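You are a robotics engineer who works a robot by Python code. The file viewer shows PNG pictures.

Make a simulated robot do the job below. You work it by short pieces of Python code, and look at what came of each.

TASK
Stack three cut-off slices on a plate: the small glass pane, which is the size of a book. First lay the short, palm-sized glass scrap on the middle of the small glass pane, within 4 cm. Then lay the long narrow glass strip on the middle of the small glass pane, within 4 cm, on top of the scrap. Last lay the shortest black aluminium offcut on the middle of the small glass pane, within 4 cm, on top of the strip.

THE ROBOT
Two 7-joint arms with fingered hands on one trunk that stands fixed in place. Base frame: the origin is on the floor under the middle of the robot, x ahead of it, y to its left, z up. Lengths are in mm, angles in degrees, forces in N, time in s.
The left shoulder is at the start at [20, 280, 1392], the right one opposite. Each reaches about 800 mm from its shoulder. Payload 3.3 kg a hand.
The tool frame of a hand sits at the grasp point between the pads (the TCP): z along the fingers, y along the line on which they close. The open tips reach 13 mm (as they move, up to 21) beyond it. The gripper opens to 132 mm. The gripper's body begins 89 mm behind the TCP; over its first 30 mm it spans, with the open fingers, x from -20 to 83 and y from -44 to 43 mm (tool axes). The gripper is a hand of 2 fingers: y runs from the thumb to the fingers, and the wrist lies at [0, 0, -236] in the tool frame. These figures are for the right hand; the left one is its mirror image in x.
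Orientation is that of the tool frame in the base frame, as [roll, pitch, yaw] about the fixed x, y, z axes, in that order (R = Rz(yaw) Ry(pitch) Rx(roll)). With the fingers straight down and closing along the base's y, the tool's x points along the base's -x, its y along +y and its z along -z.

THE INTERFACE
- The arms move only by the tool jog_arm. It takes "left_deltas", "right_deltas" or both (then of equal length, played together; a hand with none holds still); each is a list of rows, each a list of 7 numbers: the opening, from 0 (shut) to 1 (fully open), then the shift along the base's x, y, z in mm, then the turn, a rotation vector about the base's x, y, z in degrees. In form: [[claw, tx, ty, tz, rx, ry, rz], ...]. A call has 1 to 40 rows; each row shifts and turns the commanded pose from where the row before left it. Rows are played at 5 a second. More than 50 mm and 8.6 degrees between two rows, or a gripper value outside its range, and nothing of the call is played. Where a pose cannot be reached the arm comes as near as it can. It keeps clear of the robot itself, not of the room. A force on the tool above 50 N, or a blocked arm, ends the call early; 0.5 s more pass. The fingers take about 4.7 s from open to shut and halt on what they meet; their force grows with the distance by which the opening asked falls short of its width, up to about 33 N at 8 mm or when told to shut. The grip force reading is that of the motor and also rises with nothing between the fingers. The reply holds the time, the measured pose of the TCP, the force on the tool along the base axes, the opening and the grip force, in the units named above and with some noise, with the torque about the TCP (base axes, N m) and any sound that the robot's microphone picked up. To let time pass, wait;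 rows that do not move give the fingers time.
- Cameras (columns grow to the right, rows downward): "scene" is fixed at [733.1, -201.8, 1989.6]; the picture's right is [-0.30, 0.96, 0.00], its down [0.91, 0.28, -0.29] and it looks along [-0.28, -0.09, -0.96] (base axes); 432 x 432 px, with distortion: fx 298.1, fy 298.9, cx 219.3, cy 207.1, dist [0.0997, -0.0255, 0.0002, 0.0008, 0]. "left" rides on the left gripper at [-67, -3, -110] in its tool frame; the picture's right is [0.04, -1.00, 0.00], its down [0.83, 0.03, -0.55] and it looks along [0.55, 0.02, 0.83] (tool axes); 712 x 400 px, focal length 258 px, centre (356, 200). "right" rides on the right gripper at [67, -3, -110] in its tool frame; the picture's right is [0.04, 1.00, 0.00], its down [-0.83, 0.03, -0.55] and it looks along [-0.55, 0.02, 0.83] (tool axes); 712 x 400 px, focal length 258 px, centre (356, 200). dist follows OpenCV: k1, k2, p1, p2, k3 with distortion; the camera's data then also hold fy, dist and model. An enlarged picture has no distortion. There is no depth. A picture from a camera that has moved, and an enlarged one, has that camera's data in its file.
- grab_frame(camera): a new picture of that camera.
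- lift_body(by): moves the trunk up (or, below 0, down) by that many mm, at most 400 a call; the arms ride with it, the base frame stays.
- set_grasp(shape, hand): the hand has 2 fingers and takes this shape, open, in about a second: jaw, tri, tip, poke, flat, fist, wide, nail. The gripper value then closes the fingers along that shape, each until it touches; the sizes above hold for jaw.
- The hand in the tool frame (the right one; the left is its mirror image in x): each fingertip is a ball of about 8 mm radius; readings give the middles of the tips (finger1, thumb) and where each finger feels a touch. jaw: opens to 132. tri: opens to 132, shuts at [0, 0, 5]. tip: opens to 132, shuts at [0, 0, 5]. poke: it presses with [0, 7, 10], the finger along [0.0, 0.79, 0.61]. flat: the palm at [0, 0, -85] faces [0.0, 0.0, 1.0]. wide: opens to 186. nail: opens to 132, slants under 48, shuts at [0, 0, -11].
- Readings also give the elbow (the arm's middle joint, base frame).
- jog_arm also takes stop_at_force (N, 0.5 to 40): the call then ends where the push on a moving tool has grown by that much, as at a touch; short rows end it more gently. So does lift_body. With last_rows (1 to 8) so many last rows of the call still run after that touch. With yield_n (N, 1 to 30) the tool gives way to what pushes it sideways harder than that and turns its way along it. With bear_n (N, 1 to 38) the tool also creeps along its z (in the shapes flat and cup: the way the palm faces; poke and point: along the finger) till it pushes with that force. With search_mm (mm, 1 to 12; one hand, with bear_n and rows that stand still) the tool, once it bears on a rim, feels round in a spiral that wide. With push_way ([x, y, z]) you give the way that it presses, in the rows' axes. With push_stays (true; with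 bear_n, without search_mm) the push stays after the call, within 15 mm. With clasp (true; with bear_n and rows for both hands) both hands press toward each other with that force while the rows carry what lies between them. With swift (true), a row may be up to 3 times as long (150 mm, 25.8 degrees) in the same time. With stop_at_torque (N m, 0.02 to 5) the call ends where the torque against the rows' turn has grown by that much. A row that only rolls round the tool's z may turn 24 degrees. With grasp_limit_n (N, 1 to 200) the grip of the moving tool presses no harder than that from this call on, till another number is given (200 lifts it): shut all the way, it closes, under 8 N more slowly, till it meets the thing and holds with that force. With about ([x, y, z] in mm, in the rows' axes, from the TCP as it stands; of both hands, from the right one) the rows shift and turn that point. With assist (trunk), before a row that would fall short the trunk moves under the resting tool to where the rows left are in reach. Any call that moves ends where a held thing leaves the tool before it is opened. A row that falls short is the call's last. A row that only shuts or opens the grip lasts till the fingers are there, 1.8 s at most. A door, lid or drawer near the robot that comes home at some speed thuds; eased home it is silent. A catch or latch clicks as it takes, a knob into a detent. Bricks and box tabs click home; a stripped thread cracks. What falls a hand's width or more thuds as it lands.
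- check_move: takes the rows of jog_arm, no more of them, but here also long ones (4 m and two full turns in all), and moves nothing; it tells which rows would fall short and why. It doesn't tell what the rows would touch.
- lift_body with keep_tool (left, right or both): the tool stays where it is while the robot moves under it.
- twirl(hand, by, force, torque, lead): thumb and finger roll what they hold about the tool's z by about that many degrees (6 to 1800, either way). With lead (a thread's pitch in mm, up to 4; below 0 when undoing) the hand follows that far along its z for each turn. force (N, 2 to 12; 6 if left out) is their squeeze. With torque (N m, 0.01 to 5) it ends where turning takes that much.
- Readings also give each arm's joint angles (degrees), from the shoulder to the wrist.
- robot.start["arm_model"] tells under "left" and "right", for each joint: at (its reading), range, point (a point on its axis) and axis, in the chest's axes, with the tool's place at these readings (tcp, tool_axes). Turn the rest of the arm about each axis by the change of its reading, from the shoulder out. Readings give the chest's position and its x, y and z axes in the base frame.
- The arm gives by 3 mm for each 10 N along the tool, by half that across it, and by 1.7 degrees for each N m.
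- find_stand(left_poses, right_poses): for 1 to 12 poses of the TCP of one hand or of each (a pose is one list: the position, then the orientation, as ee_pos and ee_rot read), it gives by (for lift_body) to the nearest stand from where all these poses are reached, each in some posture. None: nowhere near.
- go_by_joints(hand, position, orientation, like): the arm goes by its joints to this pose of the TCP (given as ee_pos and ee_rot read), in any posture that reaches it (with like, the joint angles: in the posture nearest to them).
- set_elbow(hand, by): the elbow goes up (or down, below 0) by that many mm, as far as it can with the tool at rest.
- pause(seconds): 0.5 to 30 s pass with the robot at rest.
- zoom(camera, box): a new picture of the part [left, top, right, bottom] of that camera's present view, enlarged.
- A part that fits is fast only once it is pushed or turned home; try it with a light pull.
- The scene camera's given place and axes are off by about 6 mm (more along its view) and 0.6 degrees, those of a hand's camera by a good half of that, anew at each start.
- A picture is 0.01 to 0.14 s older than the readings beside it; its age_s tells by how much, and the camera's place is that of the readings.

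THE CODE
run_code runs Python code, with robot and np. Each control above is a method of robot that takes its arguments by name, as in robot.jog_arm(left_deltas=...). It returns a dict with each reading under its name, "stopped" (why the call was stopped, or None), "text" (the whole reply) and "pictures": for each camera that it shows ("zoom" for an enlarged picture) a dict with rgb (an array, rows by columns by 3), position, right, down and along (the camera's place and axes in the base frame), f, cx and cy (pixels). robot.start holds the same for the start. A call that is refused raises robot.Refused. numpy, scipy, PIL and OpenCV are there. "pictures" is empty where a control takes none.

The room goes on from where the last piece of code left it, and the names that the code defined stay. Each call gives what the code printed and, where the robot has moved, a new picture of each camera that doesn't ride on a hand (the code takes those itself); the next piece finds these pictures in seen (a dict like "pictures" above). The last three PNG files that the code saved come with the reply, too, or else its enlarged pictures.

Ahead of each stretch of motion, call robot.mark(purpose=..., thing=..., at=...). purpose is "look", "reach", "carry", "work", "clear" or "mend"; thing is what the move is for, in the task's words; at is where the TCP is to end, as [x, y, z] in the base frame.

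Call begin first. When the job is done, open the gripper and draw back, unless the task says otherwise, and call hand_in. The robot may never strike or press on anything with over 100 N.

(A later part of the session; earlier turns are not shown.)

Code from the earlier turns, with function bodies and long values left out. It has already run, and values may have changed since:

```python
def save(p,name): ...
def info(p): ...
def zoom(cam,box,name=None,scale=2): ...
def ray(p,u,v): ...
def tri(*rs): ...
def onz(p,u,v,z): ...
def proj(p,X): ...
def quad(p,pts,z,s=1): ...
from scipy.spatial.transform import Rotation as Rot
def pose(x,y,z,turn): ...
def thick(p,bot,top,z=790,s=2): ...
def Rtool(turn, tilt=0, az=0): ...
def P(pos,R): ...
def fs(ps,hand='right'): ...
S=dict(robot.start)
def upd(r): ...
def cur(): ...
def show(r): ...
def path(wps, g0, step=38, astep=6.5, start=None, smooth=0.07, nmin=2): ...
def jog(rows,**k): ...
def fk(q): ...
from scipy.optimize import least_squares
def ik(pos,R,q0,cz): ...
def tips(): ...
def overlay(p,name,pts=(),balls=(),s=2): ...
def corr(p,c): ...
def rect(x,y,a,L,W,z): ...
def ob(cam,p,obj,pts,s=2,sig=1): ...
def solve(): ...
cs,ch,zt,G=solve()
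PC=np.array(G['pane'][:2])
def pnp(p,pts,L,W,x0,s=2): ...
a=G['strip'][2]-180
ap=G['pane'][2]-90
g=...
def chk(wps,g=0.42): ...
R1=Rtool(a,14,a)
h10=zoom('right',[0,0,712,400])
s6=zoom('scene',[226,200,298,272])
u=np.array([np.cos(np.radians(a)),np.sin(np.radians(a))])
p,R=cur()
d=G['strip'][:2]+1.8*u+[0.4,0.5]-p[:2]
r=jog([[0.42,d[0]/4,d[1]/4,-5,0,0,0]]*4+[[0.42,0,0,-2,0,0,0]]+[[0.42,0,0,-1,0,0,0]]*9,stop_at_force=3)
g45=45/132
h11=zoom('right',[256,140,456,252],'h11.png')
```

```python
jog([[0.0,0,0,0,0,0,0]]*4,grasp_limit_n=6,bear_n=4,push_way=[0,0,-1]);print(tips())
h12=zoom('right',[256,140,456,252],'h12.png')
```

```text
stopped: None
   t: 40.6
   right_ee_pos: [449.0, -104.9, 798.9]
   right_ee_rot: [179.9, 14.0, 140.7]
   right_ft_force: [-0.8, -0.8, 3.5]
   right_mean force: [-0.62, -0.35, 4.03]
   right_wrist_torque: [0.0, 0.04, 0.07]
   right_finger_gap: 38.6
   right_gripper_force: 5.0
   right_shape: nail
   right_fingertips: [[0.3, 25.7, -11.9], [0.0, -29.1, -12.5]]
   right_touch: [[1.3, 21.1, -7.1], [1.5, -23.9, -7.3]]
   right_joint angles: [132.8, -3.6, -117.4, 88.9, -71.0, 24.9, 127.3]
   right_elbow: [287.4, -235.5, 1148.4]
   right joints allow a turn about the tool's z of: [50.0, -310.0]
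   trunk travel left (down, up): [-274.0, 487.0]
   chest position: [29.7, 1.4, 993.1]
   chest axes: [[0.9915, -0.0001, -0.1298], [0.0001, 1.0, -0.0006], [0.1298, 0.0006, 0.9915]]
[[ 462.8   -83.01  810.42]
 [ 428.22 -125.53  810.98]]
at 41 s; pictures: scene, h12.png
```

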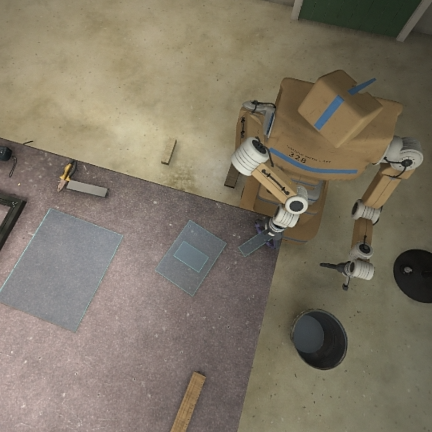

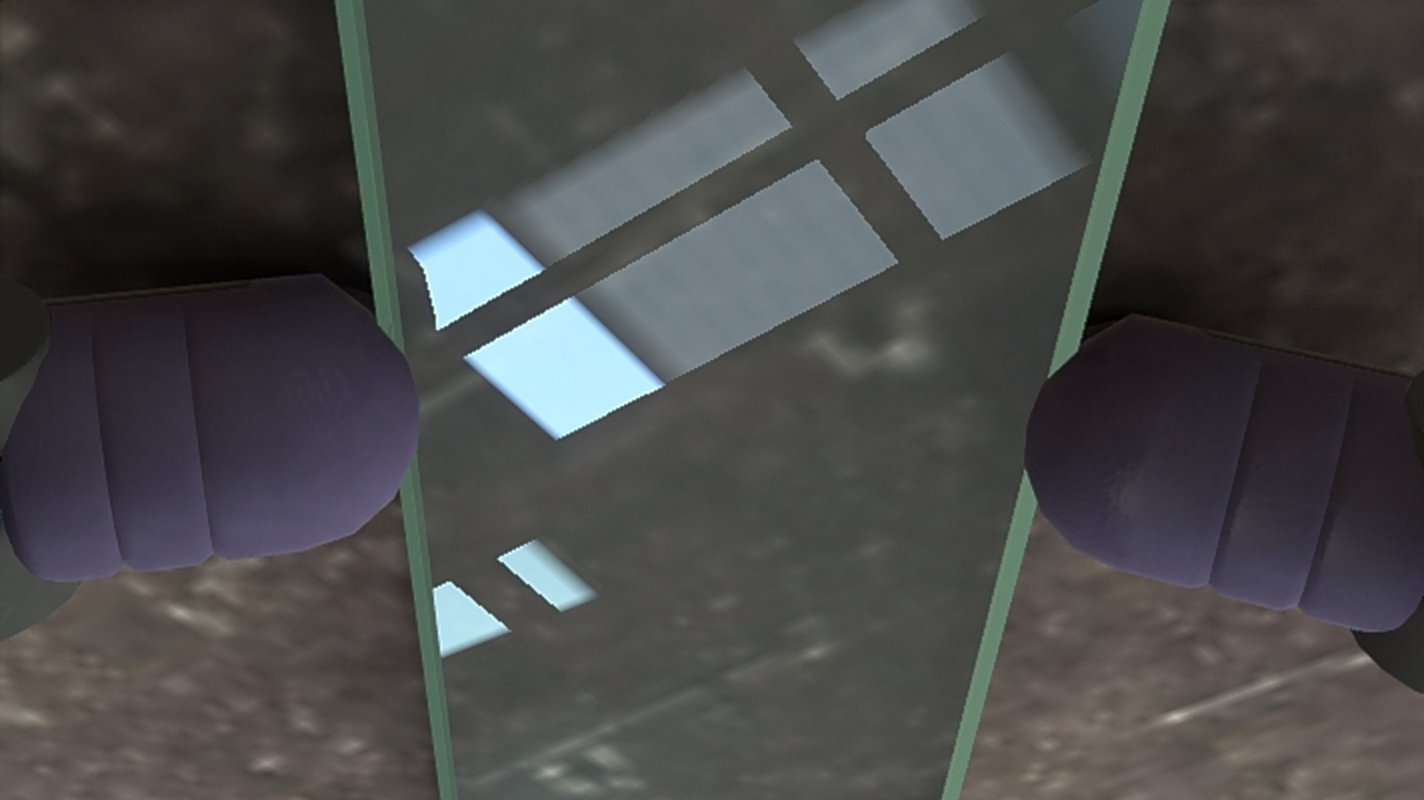

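```python
robot.mark(purpose='carry',thing='long narrow glass strip',at=[float(PC[0]+2),float(PC[1]),807.5])
jog([[0,0,0,3,0,0,0],[0,0,0,5,0,0,0],[0,0,0,7,0,0,0],[0,0,0,7,0,0,0]]);print(tips())
h13=zoom('right',[120,20,592,286]);overlay(corr(h13,ch),'h13.png',pts=rect(*G['strip'],zt+21))
s6=zoom('scene',[226,200,298,272]);overlay(corr(s6,cs),'s6.png',pts=rect(*G['strip'],zt+21))
```

```text
stopped: None
   t: 41.9
   right_ee_pos: [449.5, -104.9, 819.0]
   right_ee_rot: [179.9, 14.0, 140.8]
   right_ft_force: [-0.2, -0.4, -0.9]
   right_wrist_torque: [-0.05, 0.0, -0.02]
   right_finger_gap: 37.4
   right_gripper_force: 5.7
   right_shape: nail
   right_fingertips: [[0.8, 25.7, -11.0], [0.1, -29.2, -11.4]]
   right_touch: [[3.9, 22.2, -2.6], [3.9, -22.4, -2.8]]
   right_joint angles: [136.3, -4.0, -117.9, 88.2, -70.7, 28.6, 126.3]
   right_elbow: [276.8, -234.2, 1160.1]
   right joints allow a turn about the tool's z of: [50.0, -310.0]
   trunk travel left (down, up): [-274.0, 487.0]
   chest position: [30.1, 1.5, 992.8]
   chest axes: [[0.9915, -0.0001, -0.1304], [0.0, 1.0, -0.0007], [0.1304, 0.0007, 0.9915]]
[[ 463.06  -82.82  829.52]
 [ 428.83 -125.75  829.99]]
at 42 s; pictures: scene, h13.png, s6.png
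```

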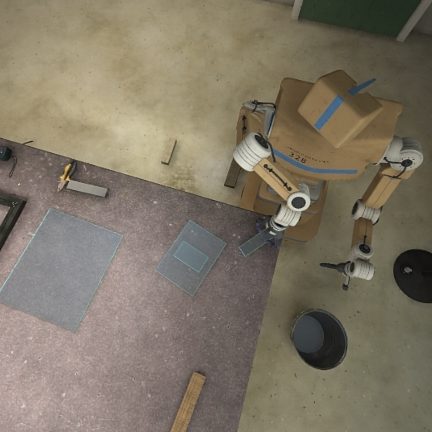

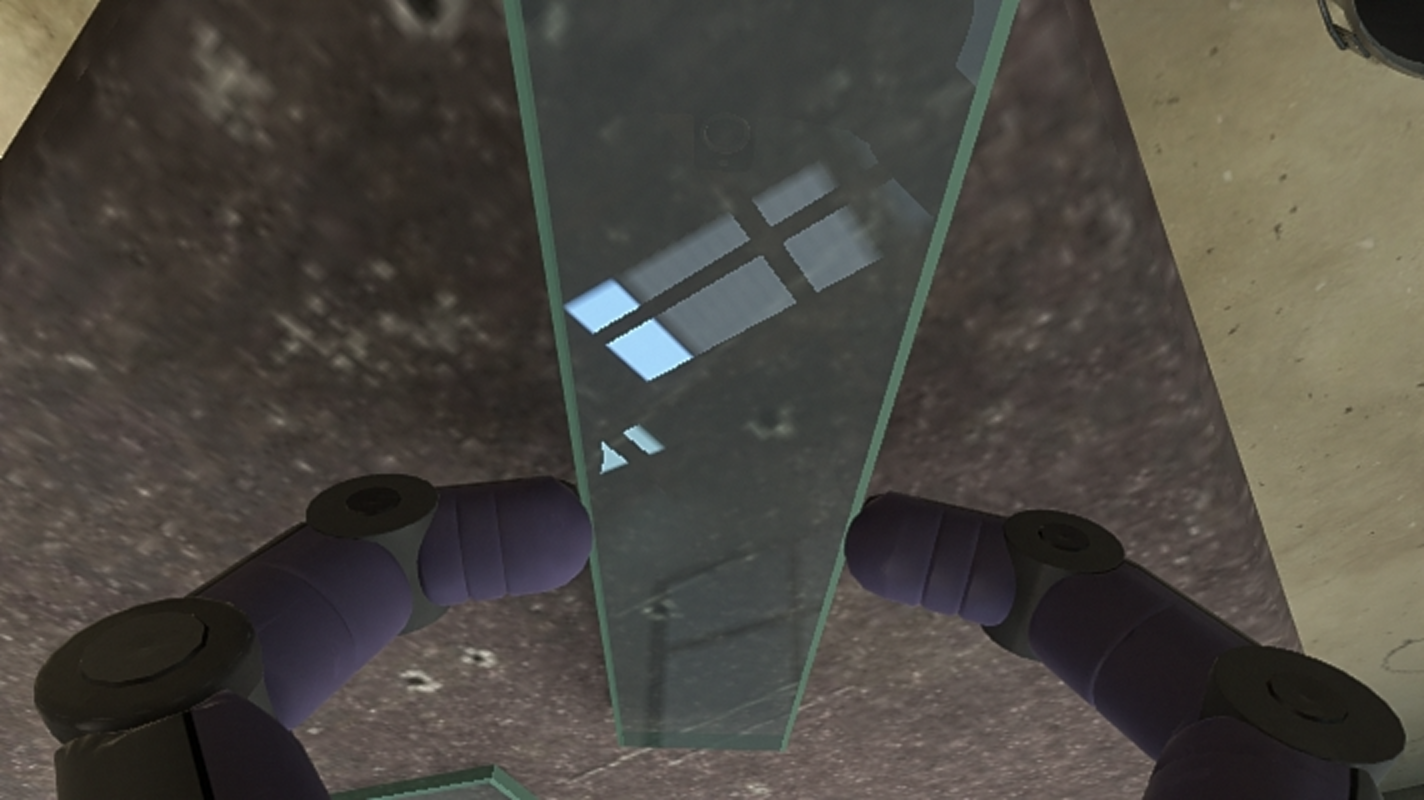

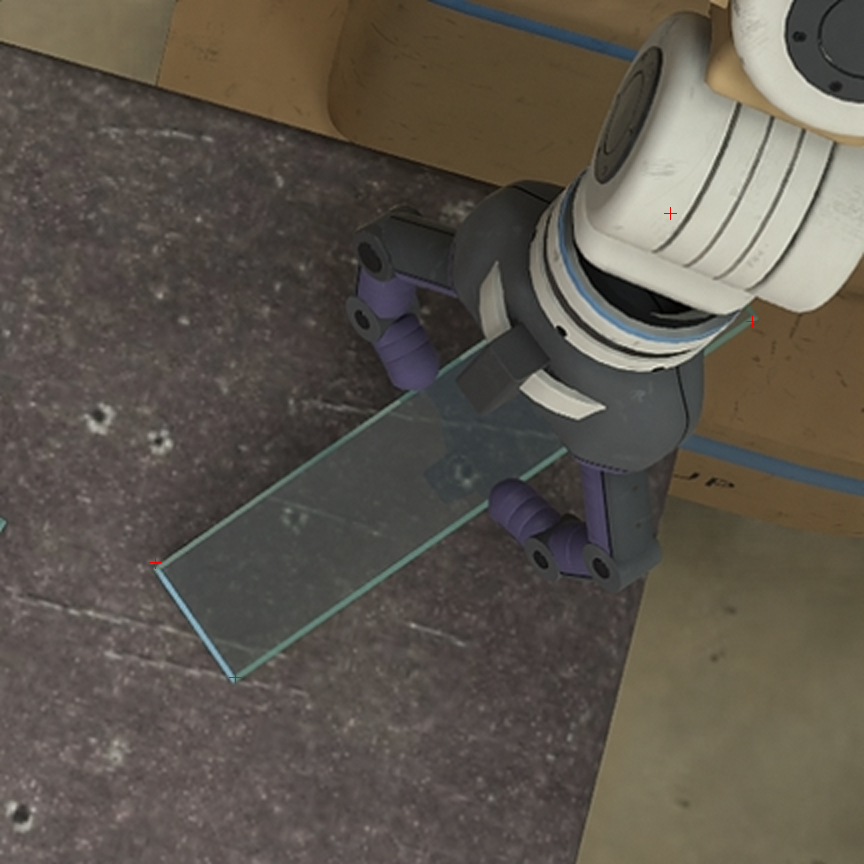

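```python
for hh,ss in [((619,746),(154,570)),((786,751),(234,683))]:
    print(tri(ray(corr(h13,ch),hh[0]/2,hh[1]/2),ray(corr(s6,cs),ss[0]/2,ss[1]/2)))
o,d=ray(corr(h13,ch),727/2,133/2);print('normal from own reflection',-d,np.degrees(np.arccos(-d[2])))
h14=zoom('right',[120,20,592,286],'h14.png')
```

```text
(array([ 515. , -186.3,  807.2]), [0.9, 0.9])
(array([ 542.9, -151. ,  807.5]), [1.1, 1.1])
normal from own reflection [-0.27  0.2   0.94] 19.76761642626961
at 42 s; pictures: h14.png
```

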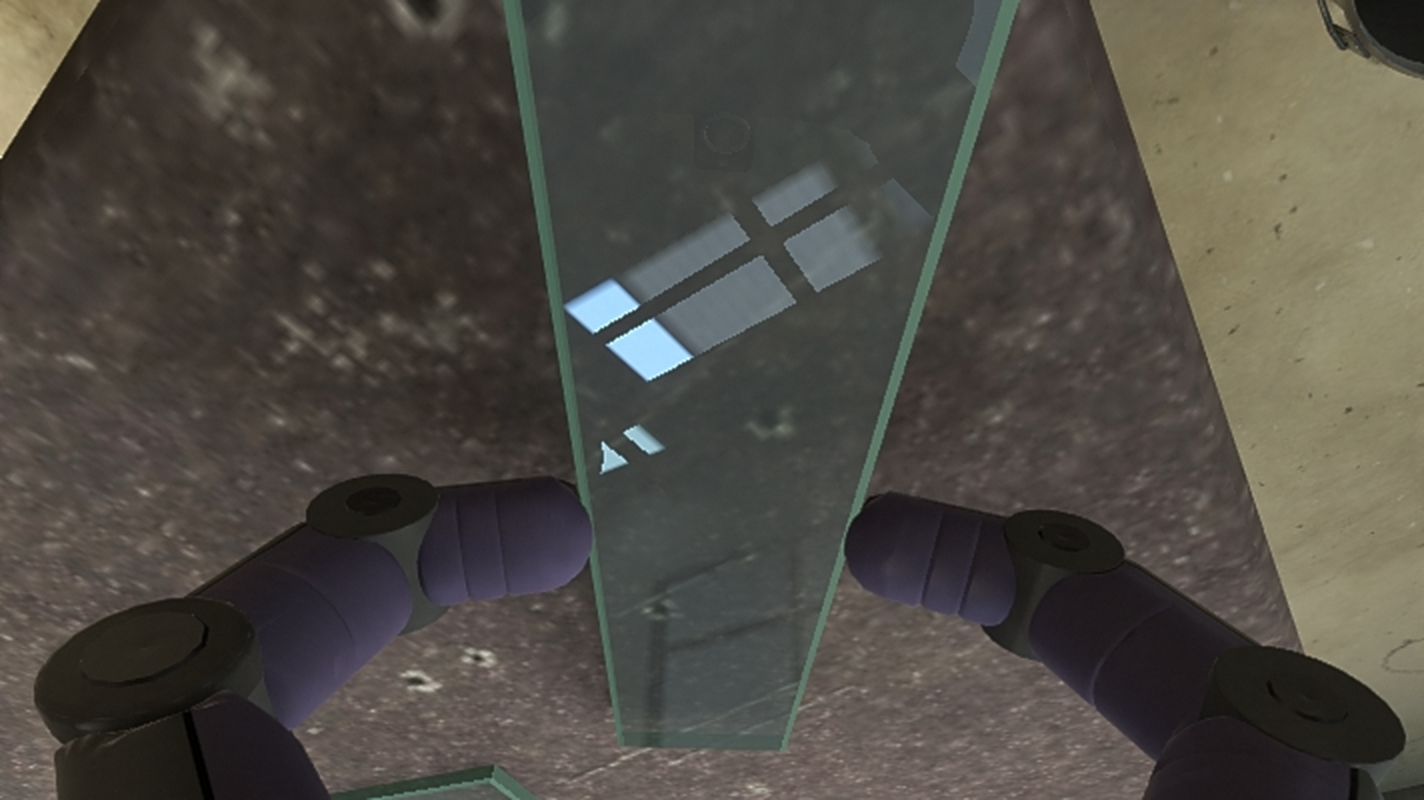

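```python
p,R=cur();offs=R.inv().apply(np.array([*(G['strip'][:2]+[0.6,0.7]),821.5])-p);print(offs)
R2=Rtool(ap,20,ap)
tp=np.r_[PC,828]-R2.apply(offs)
am=a+0.15*(ap-a)
rows=path([(p+(tp-p)*0.12+[0,0,16],Rtool(am,19,am),0),(p+(tp-p)*0.8+[0,0,12],R2,0),(tp,R2,0)],0,step=19,astep=3,smooth=0.05)
c=robot.check_move(right_deltas=rows)['text'];print(c);assert 'every row' in c
jog(rows)
h15=zoom('right',[120,20,592,286]);overlay(corr(h15,ch),'h15.png',pts=rect(*PC,ap+180,209.4,44.5,828))
s7=zoom('scene',[150,215,235,300]);overlay(corr(s7,cs),'s7.png',pts=rect(*PC,ap+180,209.4,44.5,828))
```

```text
[ 1.09  0.31 -2.85]
every row is in reach
right fingertips at the last pose, as now bent (base frame): [[607.0, -330.0, 837.0], [592.0, -383.0, 837.0]]
stopped: stopped in row 10 (right hand): the held thing left the tool; the commanded pose is now the measured one
   t: 44.2
   right_ee_pos: [525.4, -231.3, 837.0]
   right_ee_rot: [-180.0, 19.4, 155.6]
   right_ft_force: [-0.2, 0.1, -0.6]
   right_wrist_torque: [-0.02, 0.02, 0.03]
   right_finger_gap: 18.3
   right_gripper_force: 0.1
   right_shape: nail
   right_fingertips: [[-0.1, 15.1, -11.1], [-0.3, -18.2, -10.4]]
   right_joint angles: [137.6, 13.1, -127.8, 88.2, -66.4, 20.5, 94.3]
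   right_elbow: [275.9, -326.4, 1162.8]
   right joints allow a turn about the tool's z of: [80.0, -270.0]
   trunk travel left (down, up): [-274.0, 487.0]
   chest position: [30.1, 1.0, 993.1]
   chest axes: [[0.9915, 0.0, -0.1302], [0.0, 1.0, -0.0002], [0.1302, 0.0002, 0.9915]]
   stopped in row 10 (right hand): the held thing left the tool; the commanded pose is now the measured one
at 45 s; pictures: scene, h15.png, s7.png
```

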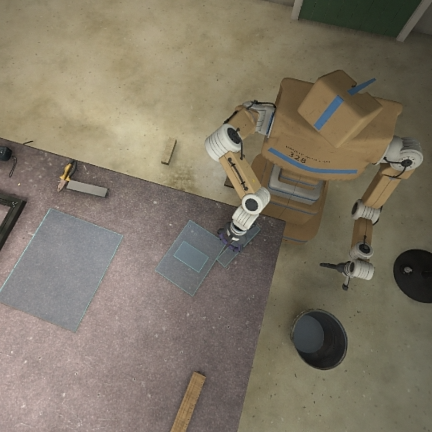

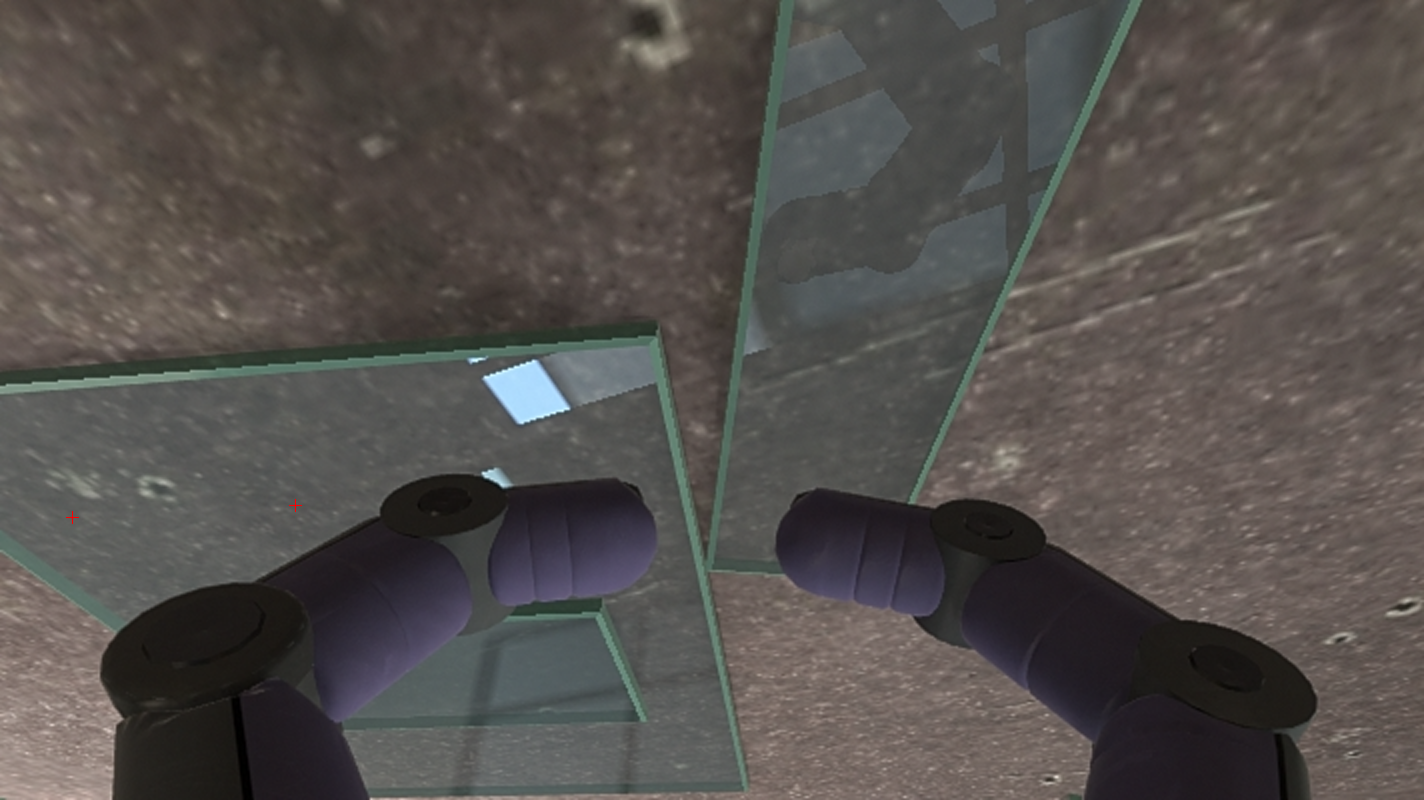

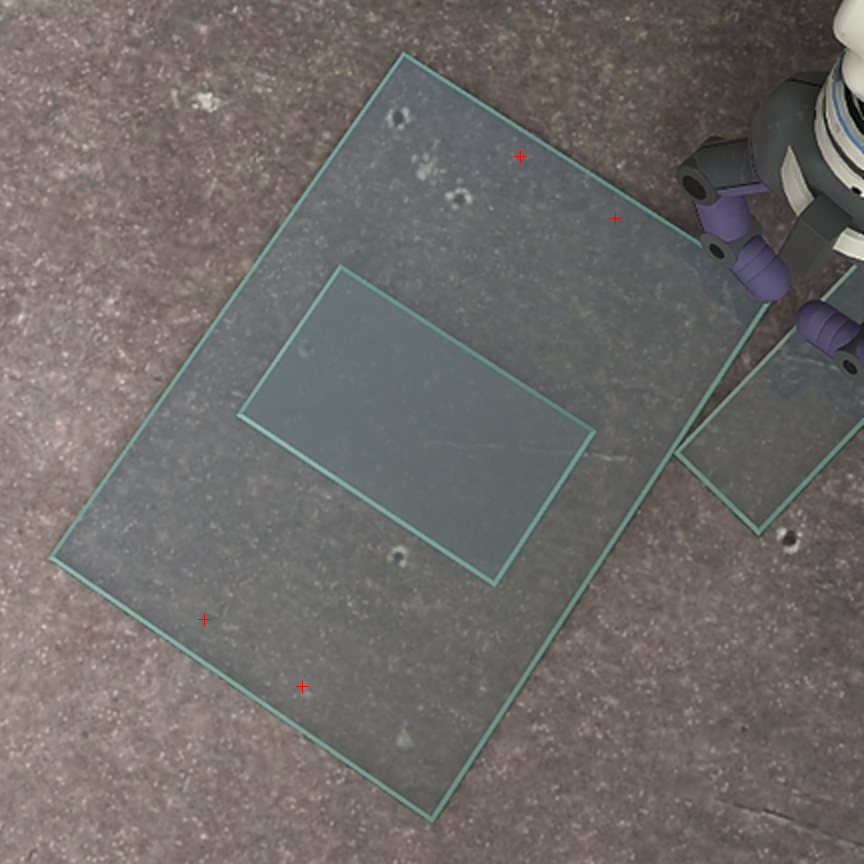

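```python
def width_at(p,L,Rr,z,s=2):
    q=corr(p,ch);A=[onz(q,u/s,v/s,z) for u,v in L];B=[onz(q,u/s,v/s,z) for u,v in Rr]
    d=A[1]-A[0];d/=np.linalg.norm(d);return [round(float(np.linalg.norm(np.cross(b-A[0],d))),2) for b in B]
print('h11',width_at(h11,[(319,0),(429,800)],[(1158,0),(950,800)],803.9))
print('h12',width_at(h12,[(335,0),(441,800)],[(1171,0),(960,800)],803.9))
def fitstrip(p,L,Rr,W,x0,s=2):
    q=corr(p,ch);B=rect(0,0,180,209.4,W,0)
    def f(x):
        X=Rot.from_euler('xyz',[0,x[3],x[4]],degrees=True).apply(B)+x[:3]
        r=list(proj(q,X[0])-np.array(L[1])/s)+list(proj(q,X[3])-np.array(Rr[1])/s)
        for (i,j),uv in (((0,1),L[0]),((3,2),Rr[0])):
            A=proj(q,X[i]);Bq=proj(q,(X[i]+X[j])/2);d=(Bq-A)/np.linalg.norm(Bq-A);e=np.array(uv)/s-A;r.append(d[0]*e[1]-d[1]*e[0])
        return np.array(r)
    r=least_squares(f,x0);return r.x,abs(r.fun).max()
for W in (44.5,45,45.5): print(W,fitstrip(h13,[(503,0),(619,746)],[(1020,0),(786,751)],W,[448,-104,821,6,-39]))
q7=corr(s7,cs)
print('pane',[onz(q7,u/2,v/2,803.9) for u,v in [(404,52),(433,822),(50,558)]],rect(*G['pane'],zt))
SC=quad(q7,[(340,265),(596,432),(495,586),(237,415)],808,2)
s8=zoom('scene',[203,208,275,280],'s8.png')
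h16=zoom('right',[0,0,712,400],'h16.png')
h17=zoom('right',[300,165,420,232],'h17.png')
```

```text
h11 [45.18, 45.33]
h12 [45.22, 45.38]
44.5 (array([ 446.48, -100.35,  820.33,    6.3 ,  -39.12]), np.float64(0.0937461203135399))
45 (array([ 448.16, -101.67,  819.22,    6.3 ,  -39.12]), np.float64(0.09374610869167554))
45.5 (array([ 449.84, -102.98,  818.11,    6.3 ,  -39.12]), np.float64(0.09374610931956795))
pane [array([ 463.83, -408.62,  803.9 ]), array([ 740.87, -303.2 ,  803.9 ]), array([ 692.23, -473.48,  803.9 ])] [[ 465.06 -407.66  803.5 ]
 [ 513.43 -237.94  803.5 ]
 [ 740.07 -302.54  803.5 ]
 [ 691.7  -472.26  803.5 ]]
[[ 553.58 -404.14  808.  ]
 [ 586.1  -288.8   808.  ]
 [ 652.65 -307.74  808.  ]
 [ 620.47 -422.91  808.  ]] 
 centre [ 603.2 -355.9  808. ] len [119.84  69.19 119.58  69.48] ang [  74.25  -15.88 -105.61  164.33]
at 45 s; pictures: s8.png, h16.png, h17.png
```

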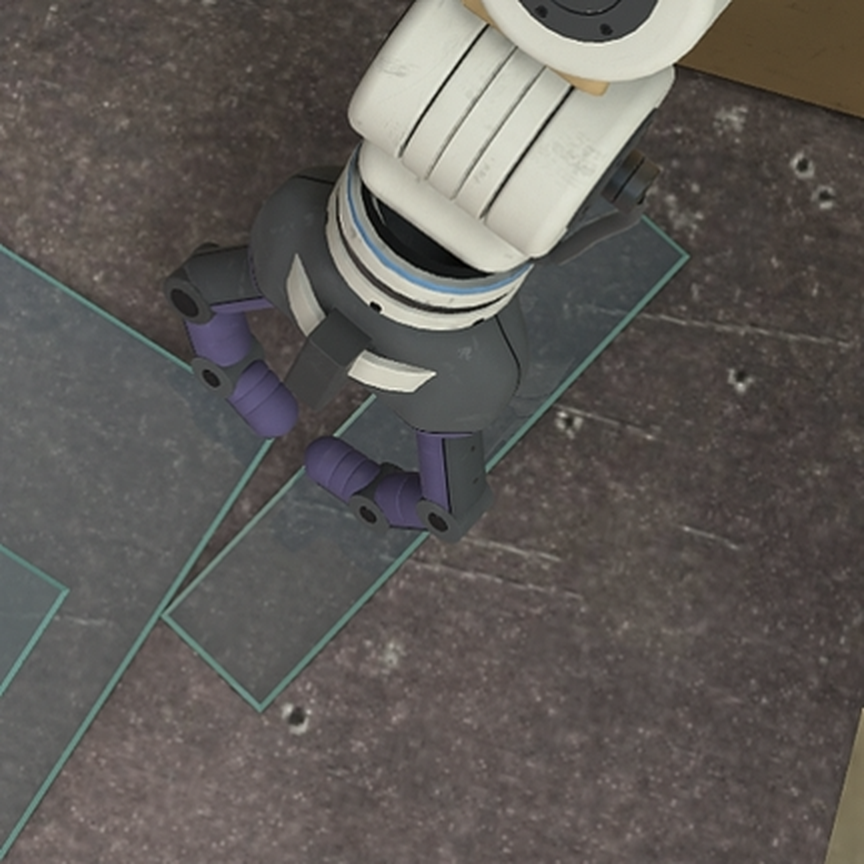

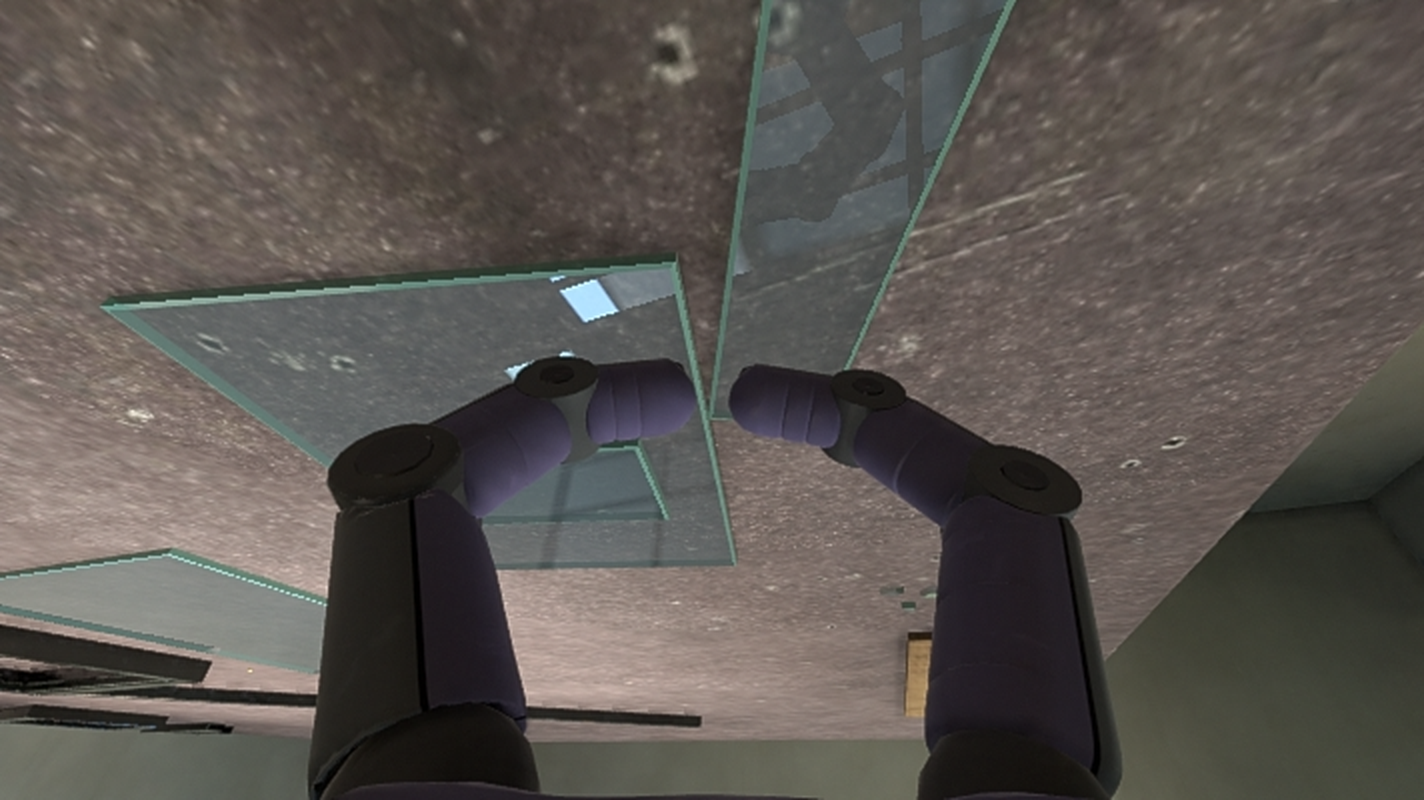

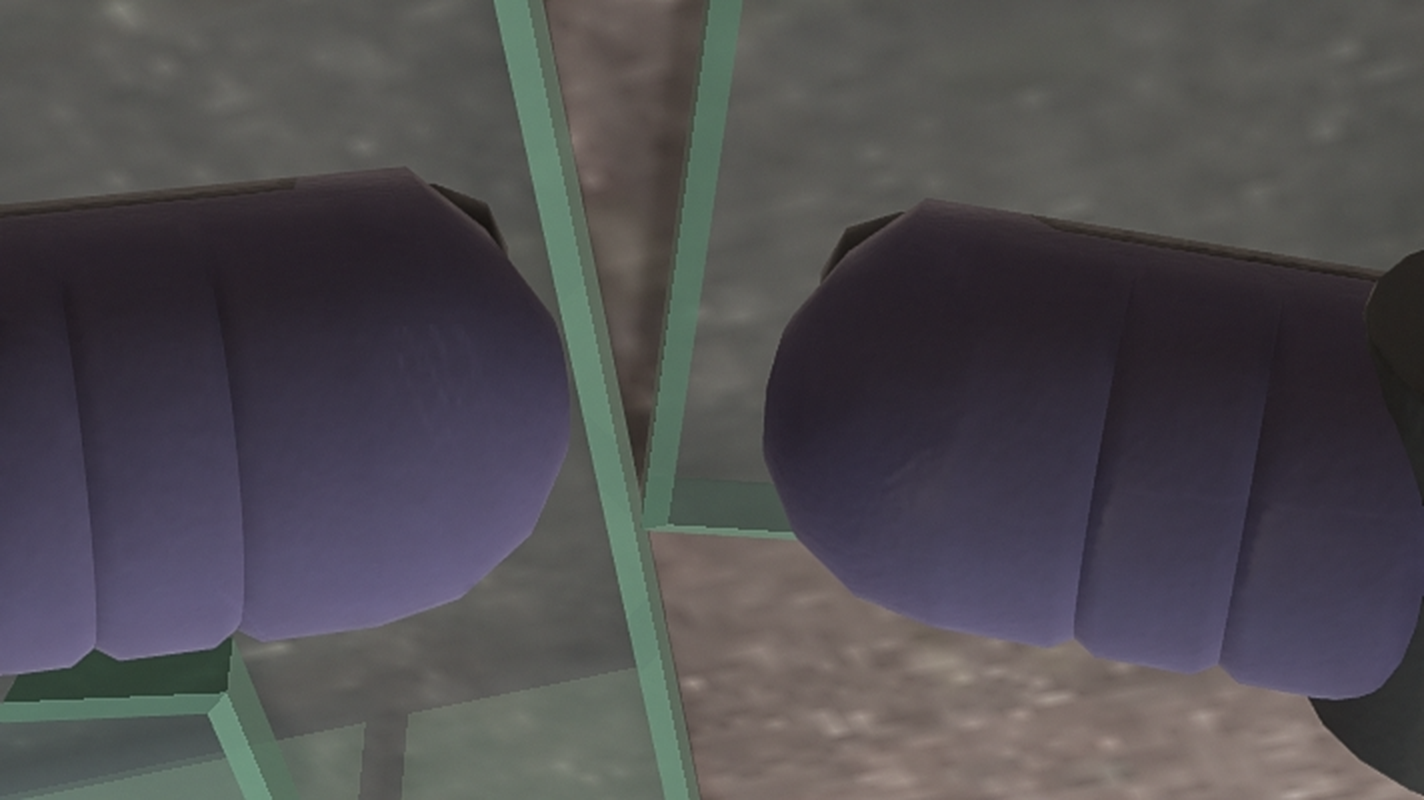

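```python
q8=corr(s8,cs)
A=np.array([onz(q8,u/2,v/2,803.7) for u,v in [(162,615),(689,257),(260,712)]]);print(A)
c2=(A[0]+A[1])/2;a2=np.degrees(np.arctan2(*(A[2]-A[1])[1::-1]));print(c2,a2,np.linalg.norm(A[2]-A[1]),np.linalg.norm(A[2]-A[0]))
q=corr(h15,ch)
H=np.array([onz(q,u/2,v/2,803.9) for u,v in [(779,0),(707,571),(1143,0),(920,497),(659,337),(748,791),(0,383)]]);print(H)
u2=np.array([np.cos(np.radians(a2)),np.sin(np.radians(a2)),0]);v2=np.array([-u2[1],u2[0],0])
print(np.c_[(H-c2)@u2,(H-c2)@v2])
print(h12['position'],h13['position'],h11['position'])
p,R=cur()
for nm,hh,ss in [('hubL',(444,500),None),('hubR',(988,525),None)]:
    o,d=ray(q,hh[0]/2,hh[1]/2);o=R.inv().apply(o-p);d=R.inv().apply(d);print(nm,o+d*(10-o[0])/d[0])
```

```text
[[ 583.98 -257.73  803.7 ]
 [ 417.52 -123.61  803.7 ]
 [ 604.49 -218.1   803.7 ]]
[ 500.75 -190.67  803.7 ] -26.812039842159432 209.49465688993382 44.619763749312355
[[ 472.5  -200.    803.9 ]
 [ 584.92 -256.03  803.9 ]
 [ 489.21 -157.92  803.9 ]
 [ 574.83 -200.57  803.9 ]
 [ 514.22 -236.28  803.9 ]
 [ 739.06 -300.87  803.9 ]
 [ 477.78 -361.51  803.9 ]]
[[ -21.    -21.07]
 [ 104.61  -20.36]
 [ -25.07   24.03]
 [  70.59   24.58]
 [  32.59  -34.63]
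 [ 262.4     9.14]
 [  56.56 -162.83]]
[376.  -48.  888.9] [377.1 -47.9 908.3] [376.4 -47.5 888.5]
hubL [ 10.   -35.48 -16.85]
hubR [ 10.    39.16 -17.28]
at 45 s; pictures: none, as the robot has not moved
```

```python
R1=Rtool(a2,13,a2)
g2=c2+5.3*u2+1.2*v2;g2[2]=798.5
robot.mark(purpose='mend',thing='long narrow glass strip',at=[float(v) for v in g2])
g46=46/132
jog(path([(g2+[2,-4,24],R1,g46),(g2+[0,0,9],R1,g46)],0.15,step=12,astep=2,smooth=0.08));print(tips())
h18=zoom('right',[120,20,592,286]);overlay(corr(h18,ch),'h18.png',pts=rect(*c2[:2],a2+180,209.5,45,803.9))
s9=zoom('scene',[203,208,275,280]);overlay(corr(s9,cs),'s9.png',balls=tips())
```

```text
stopped: None
   t: 46.6
   right_ee_pos: [505.2, -190.7, 808.0]
   right_ee_rot: [-179.9, 12.8, 153.3]
   right_ft_force: [-0.4, 0.0, 0.5]
   right_wrist_torque: [0.01, 0.0, -0.03]
   right_finger_gap: 47.1
   right_gripper_force: 0.1
   right_shape: nail
   right_fingertips: [[-0.4, 31.0, -9.7], [0.5, -32.0, -10.5]]
   right_joint angles: [132.7, 9.0, -124.7, 84.8, -67.5, 24.4, 98.8]
   right_elbow: [292.9, -303.0, 1143.5]
   right joints allow a turn about the tool's z of: [80.0, -280.0]
   trunk travel left (down, up): [-274.0, 487.0]
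   chest position: [30.2, 1.0, 993.1]
   chest axes: [[0.9915, 0.0, -0.1304], [0.0, 1.0, -0.0002], [0.1304, 0.0002, 0.9915]]
[[ 517.58 -162.21  817.49]
 [ 488.31 -218.    818.18]]
at 47 s; pictures: scene, h18.png, s9.png
```

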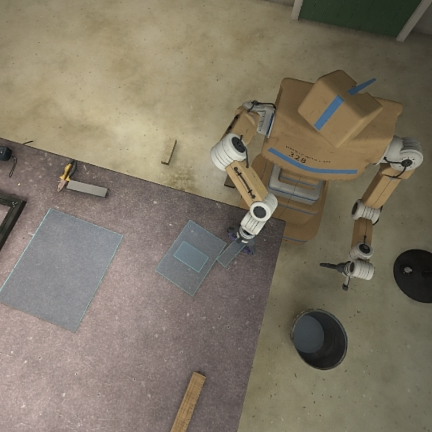

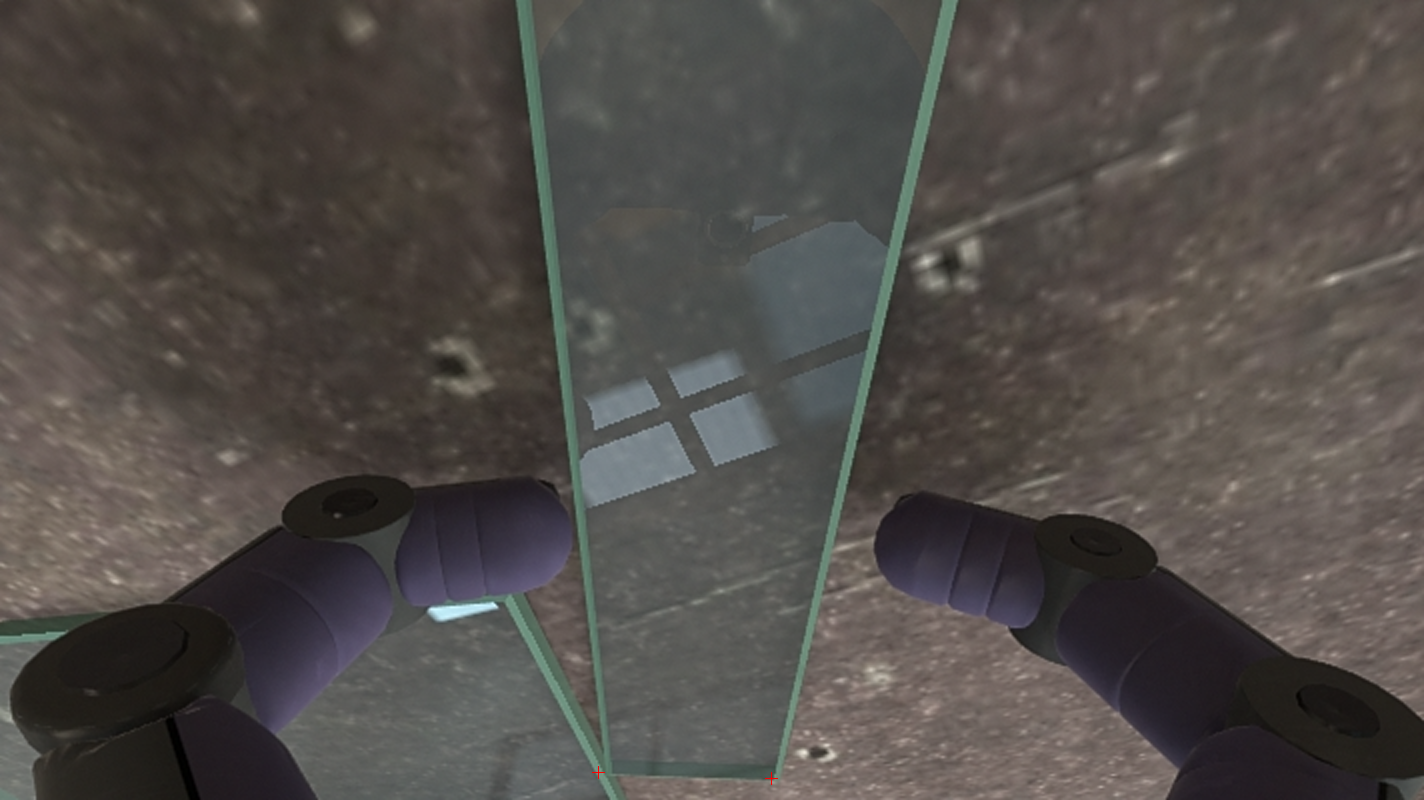

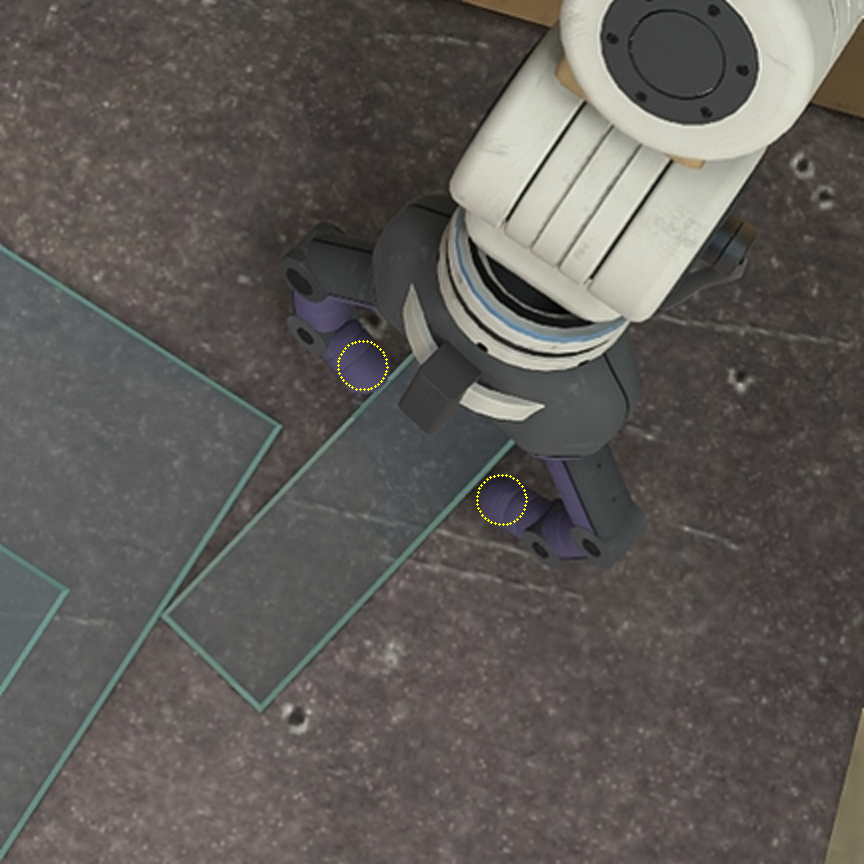

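```python
print((onz(corr(s9,cs),432/2,431.5/2,817.8)-c2)@u2)
d=1.4*u2-2.0*v2
jog([[g46,d[0]/2,d[1]/2,-2.5,0,0,0]]*2+[[g46,0,0,-2,0,0,0]]+[[g46,0,0,0,0,0,0]]*4,bear_n=5,push_way=[0,0,-1]);print(tips())
h19=zoom('right',[256,140,456,252],'h19.png')
if tips()[:,2].max()<811.8 and S['right_ft_force'][2]>3:
    jog([[0.0,0,0,0,0,0,0]]*4,grasp_limit_n=9,bear_n=5,push_way=[0,0,-1]);print(tips())
    h20=zoom('right',[256,140,456,252],'h20.png')
    s9=zoom('scene',[203,208,275,280]);overlay(corr(s9,cs),'s9.png',balls=tips())
print((cur()[0]-c2)@u2)
```

```text
1.4501893629139055
stopped: None
   t: 48.3
   right_ee_pos: [505.9, -193.3, 797.6]
   right_ee_rot: [179.9, 13.0, 153.2]
   right_ft_force: [1.2, -0.7, 6.4]
   right_mean force: [0.93, -0.22, 6.28]
   right_wrist_torque: [0.07, 0.01, 0.02]
   right_finger_gap: 44.2
   right_gripper_force: 0.0
   right_shape: nail
   right_fingertips: [[0.3, 31.1, -11.2], [0.6, -31.1, -11.0]]
   right_touch: [[4.8, 26.3, -3.1], [4.7, -25.8, -2.4]]
   right_joint angles: [131.5, 9.5, -124.8, 85.3, -66.9, 22.9, 99.1]
   right_elbow: [297.8, -304.1, 1143.5]
   right joints allow a turn about the tool's z of: [80.0, -280.0]
   trunk travel left (down, up): [-274.0, 487.0]
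   chest position: [29.8, 1.2, 993.2]
   chest axes: [[0.9915, -0.0001, -0.1299], [0.0, 1.0, -0.0004], [0.1299, 0.0004, 0.9915]]
[[ 517.39 -164.28  808.5 ]
 [ 489.15 -219.7   808.13]]
stopped: None
   t: 49.7
   right_ee_pos: [505.6, -193.0, 797.3]
   right_ee_rot: [-179.9, 12.9, 153.3]
   right_ft_force: [1.3, -0.6, 6.3]
   right_mean force: [0.04, -0.06, 3.81]
   right_wrist_torque: [0.03, 0.02, -0.05]
   right_finger_gap: 40.4
   right_gripper_force: 5.1
   right_shape: nail
   right_fingertips: [[0.2, 27.8, -11.7], [-0.2, -28.4, -11.5]]
   right_touch: [[1.9, 23.1, -7.1], [1.4, -21.8, -7.7]]
   right_joint angles: [131.5, 9.5, -124.7, 85.4, -66.9, 22.8, 99.1]
   right_elbow: [297.8, -304.1, 1143.5]
   right joints allow a turn about the tool's z of: [80.0, -280.0]
   trunk travel left (down, up): [-274.0, 487.0]
   chest position: [29.9, 1.2, 993.2]
   chest axes: [[0.9915, 0.0, -0.13], [0.0, 1.0, -0.0004], [0.13, 0.0004, 0.9915]]
[[ 515.6  -166.89  808.61]
 [ 490.72 -217.28  808.6 ]]
5.382593331529425
at 50 s; pictures: scene, h19.png, h20.png, s9.png
```

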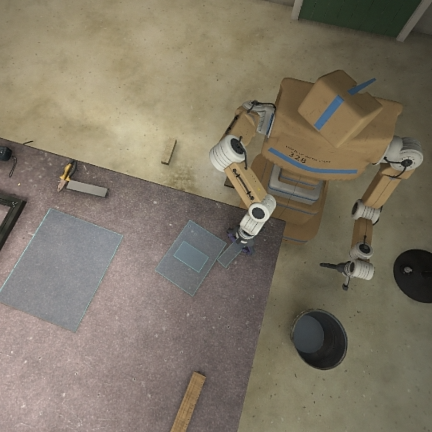

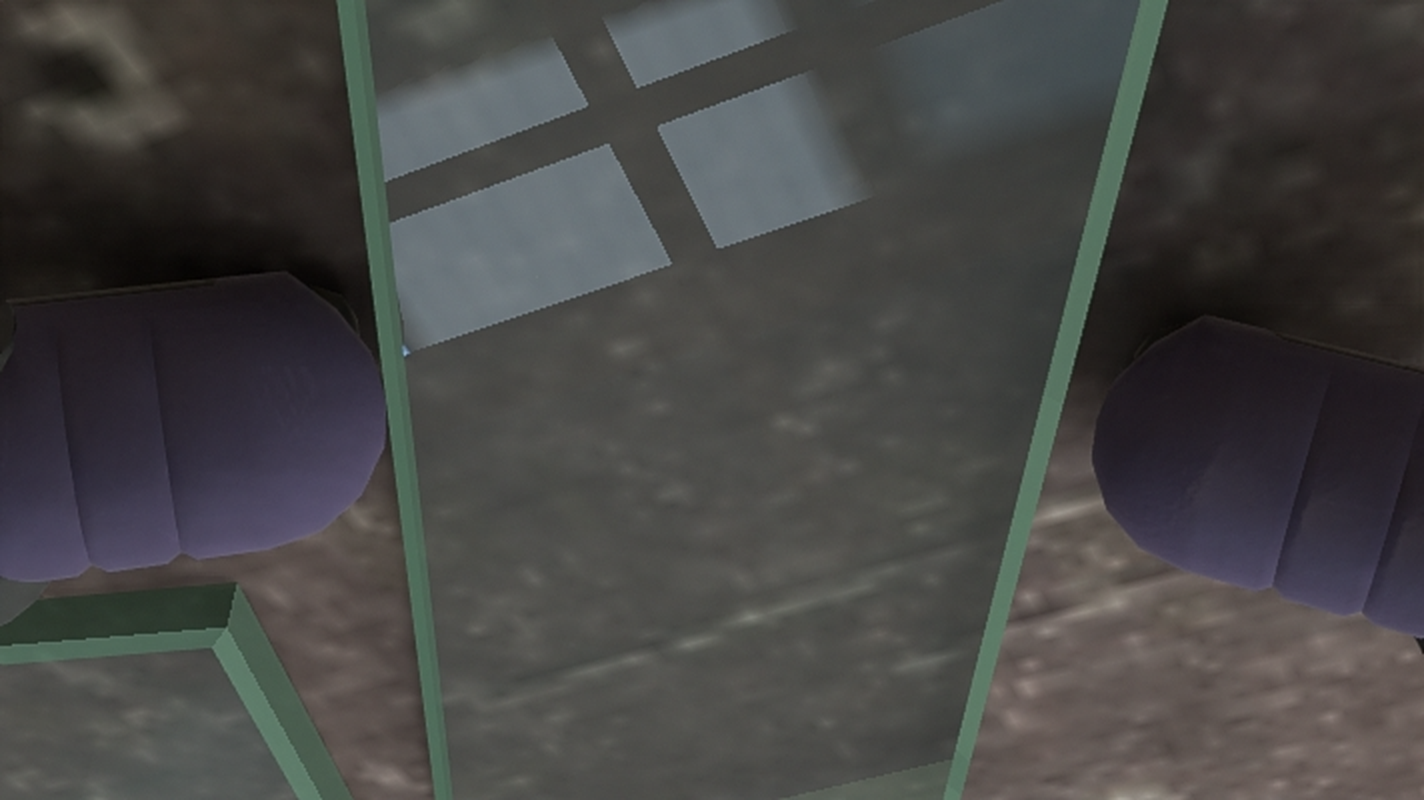

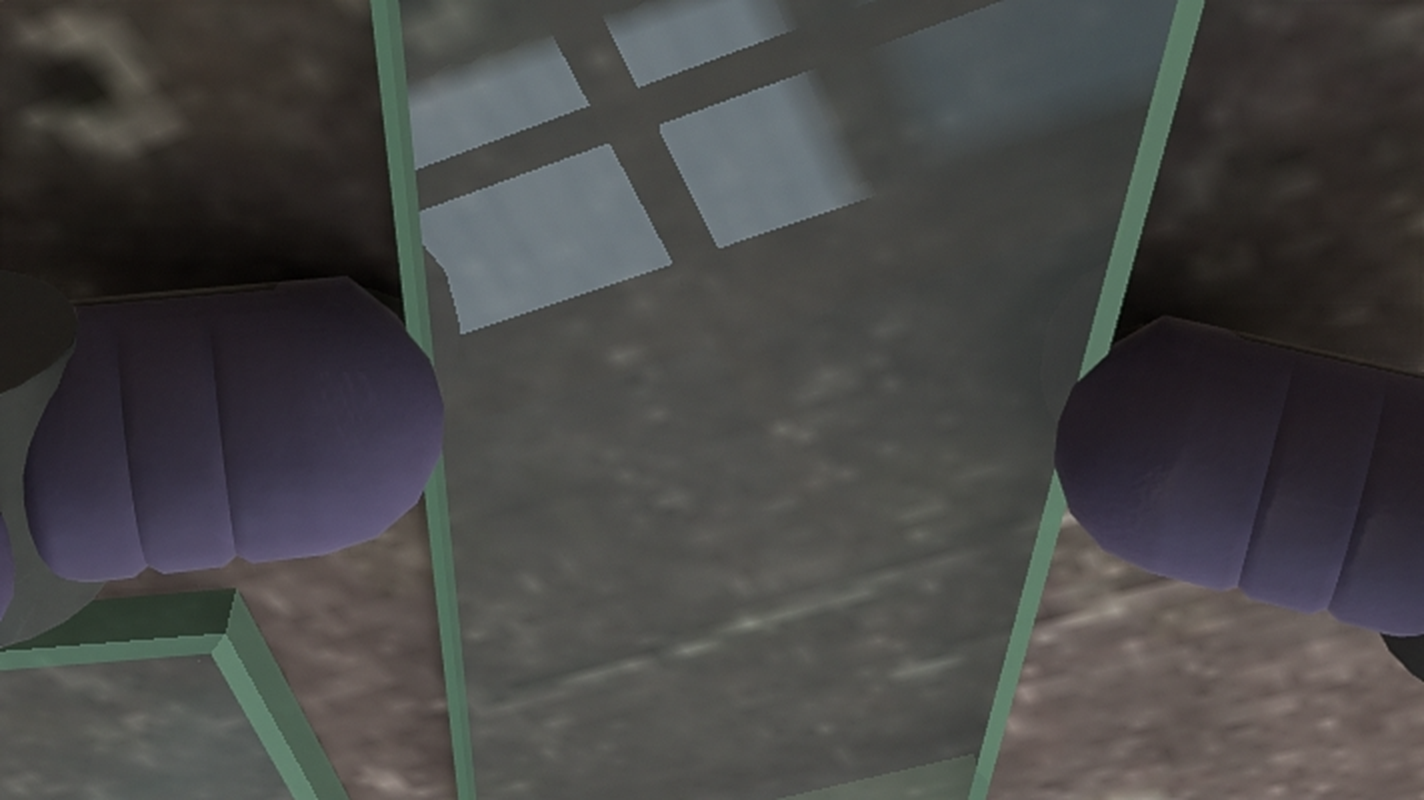

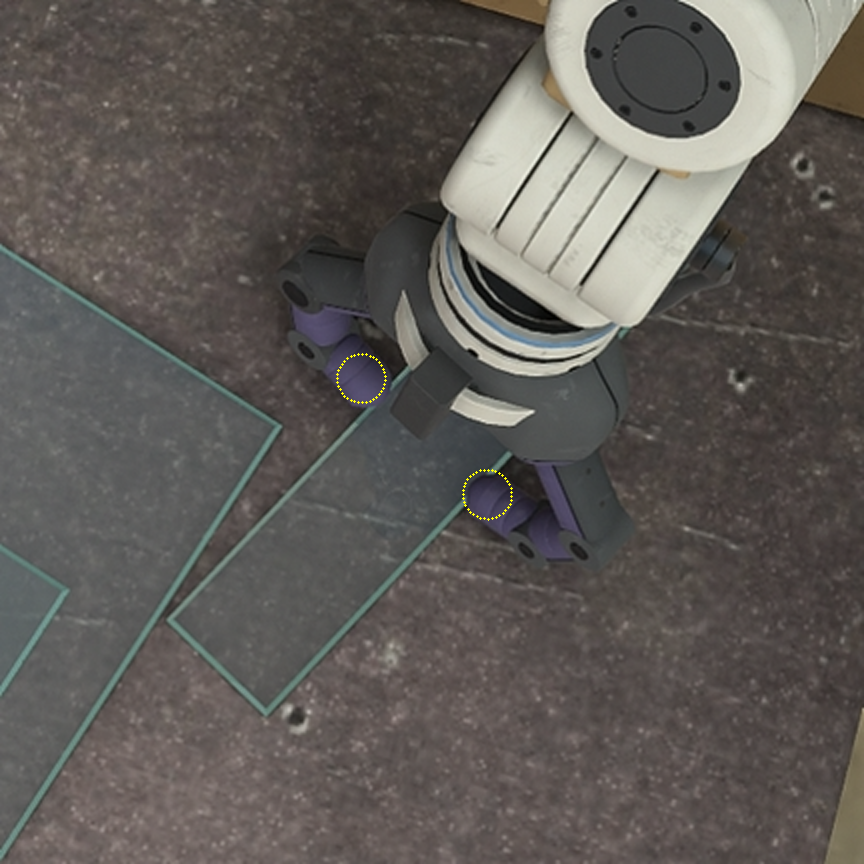

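```python
robot.mark(purpose='carry',thing='long narrow glass strip',at=[float(PC[0]+5),float(PC[1]-1),808.])
jog([[0,0,0,1,0,0,0]]*5+[[0,0,0,2,0,0,0],[0,0,0,3,0,0,0],[0,0,0,3,0,0,0],[0,0,0,2,0,0,0]]);print(tips())
h21=zoom('right',[256,140,456,252],'h21.png')
h22=zoom('right',[120,20,592,286],'h22.png')
```

```text
stopped: None
   t: 52.0
   right_ee_pos: [506.1, -193.9, 810.0]
   right_ee_rot: [-179.8, 12.8, 153.3]
   right_ft_force: [0.1, -0.6, -1.1]
   right_wrist_torque: [-0.04, 0.05, -0.01]
   right_finger_gap: 38.3
   right_gripper_force: 4.3
   right_shape: nail
   right_fingertips: [[-0.8, 27.4, -10.3], [-0.8, -25.8, -10.8]]
   right_touch: [[2.8, 24.9, -2.8], [2.5, -20.6, -4.0]]
   right_joint angles: [132.8, 9.3, -124.4, 84.5, -68.1, 24.6, 98.0]
   right_elbow: [290.2, -306.5, 1145.7]
   right joints allow a turn about the tool's z of: [80.0, -280.0]
   trunk travel left (down, up): [-274.0, 487.0]
   chest position: [30.3, 1.0, 993.1]
   chest axes: [[0.9915, 0.0, -0.1305], [0.0, 1.0, -0.0002], [0.1305, 0.0002, 0.9915]]
[[ 517.1  -168.72  820.13]
 [ 493.07 -216.18  820.8 ]]
at 52 s; pictures: scene, h21.png, h22.png
```

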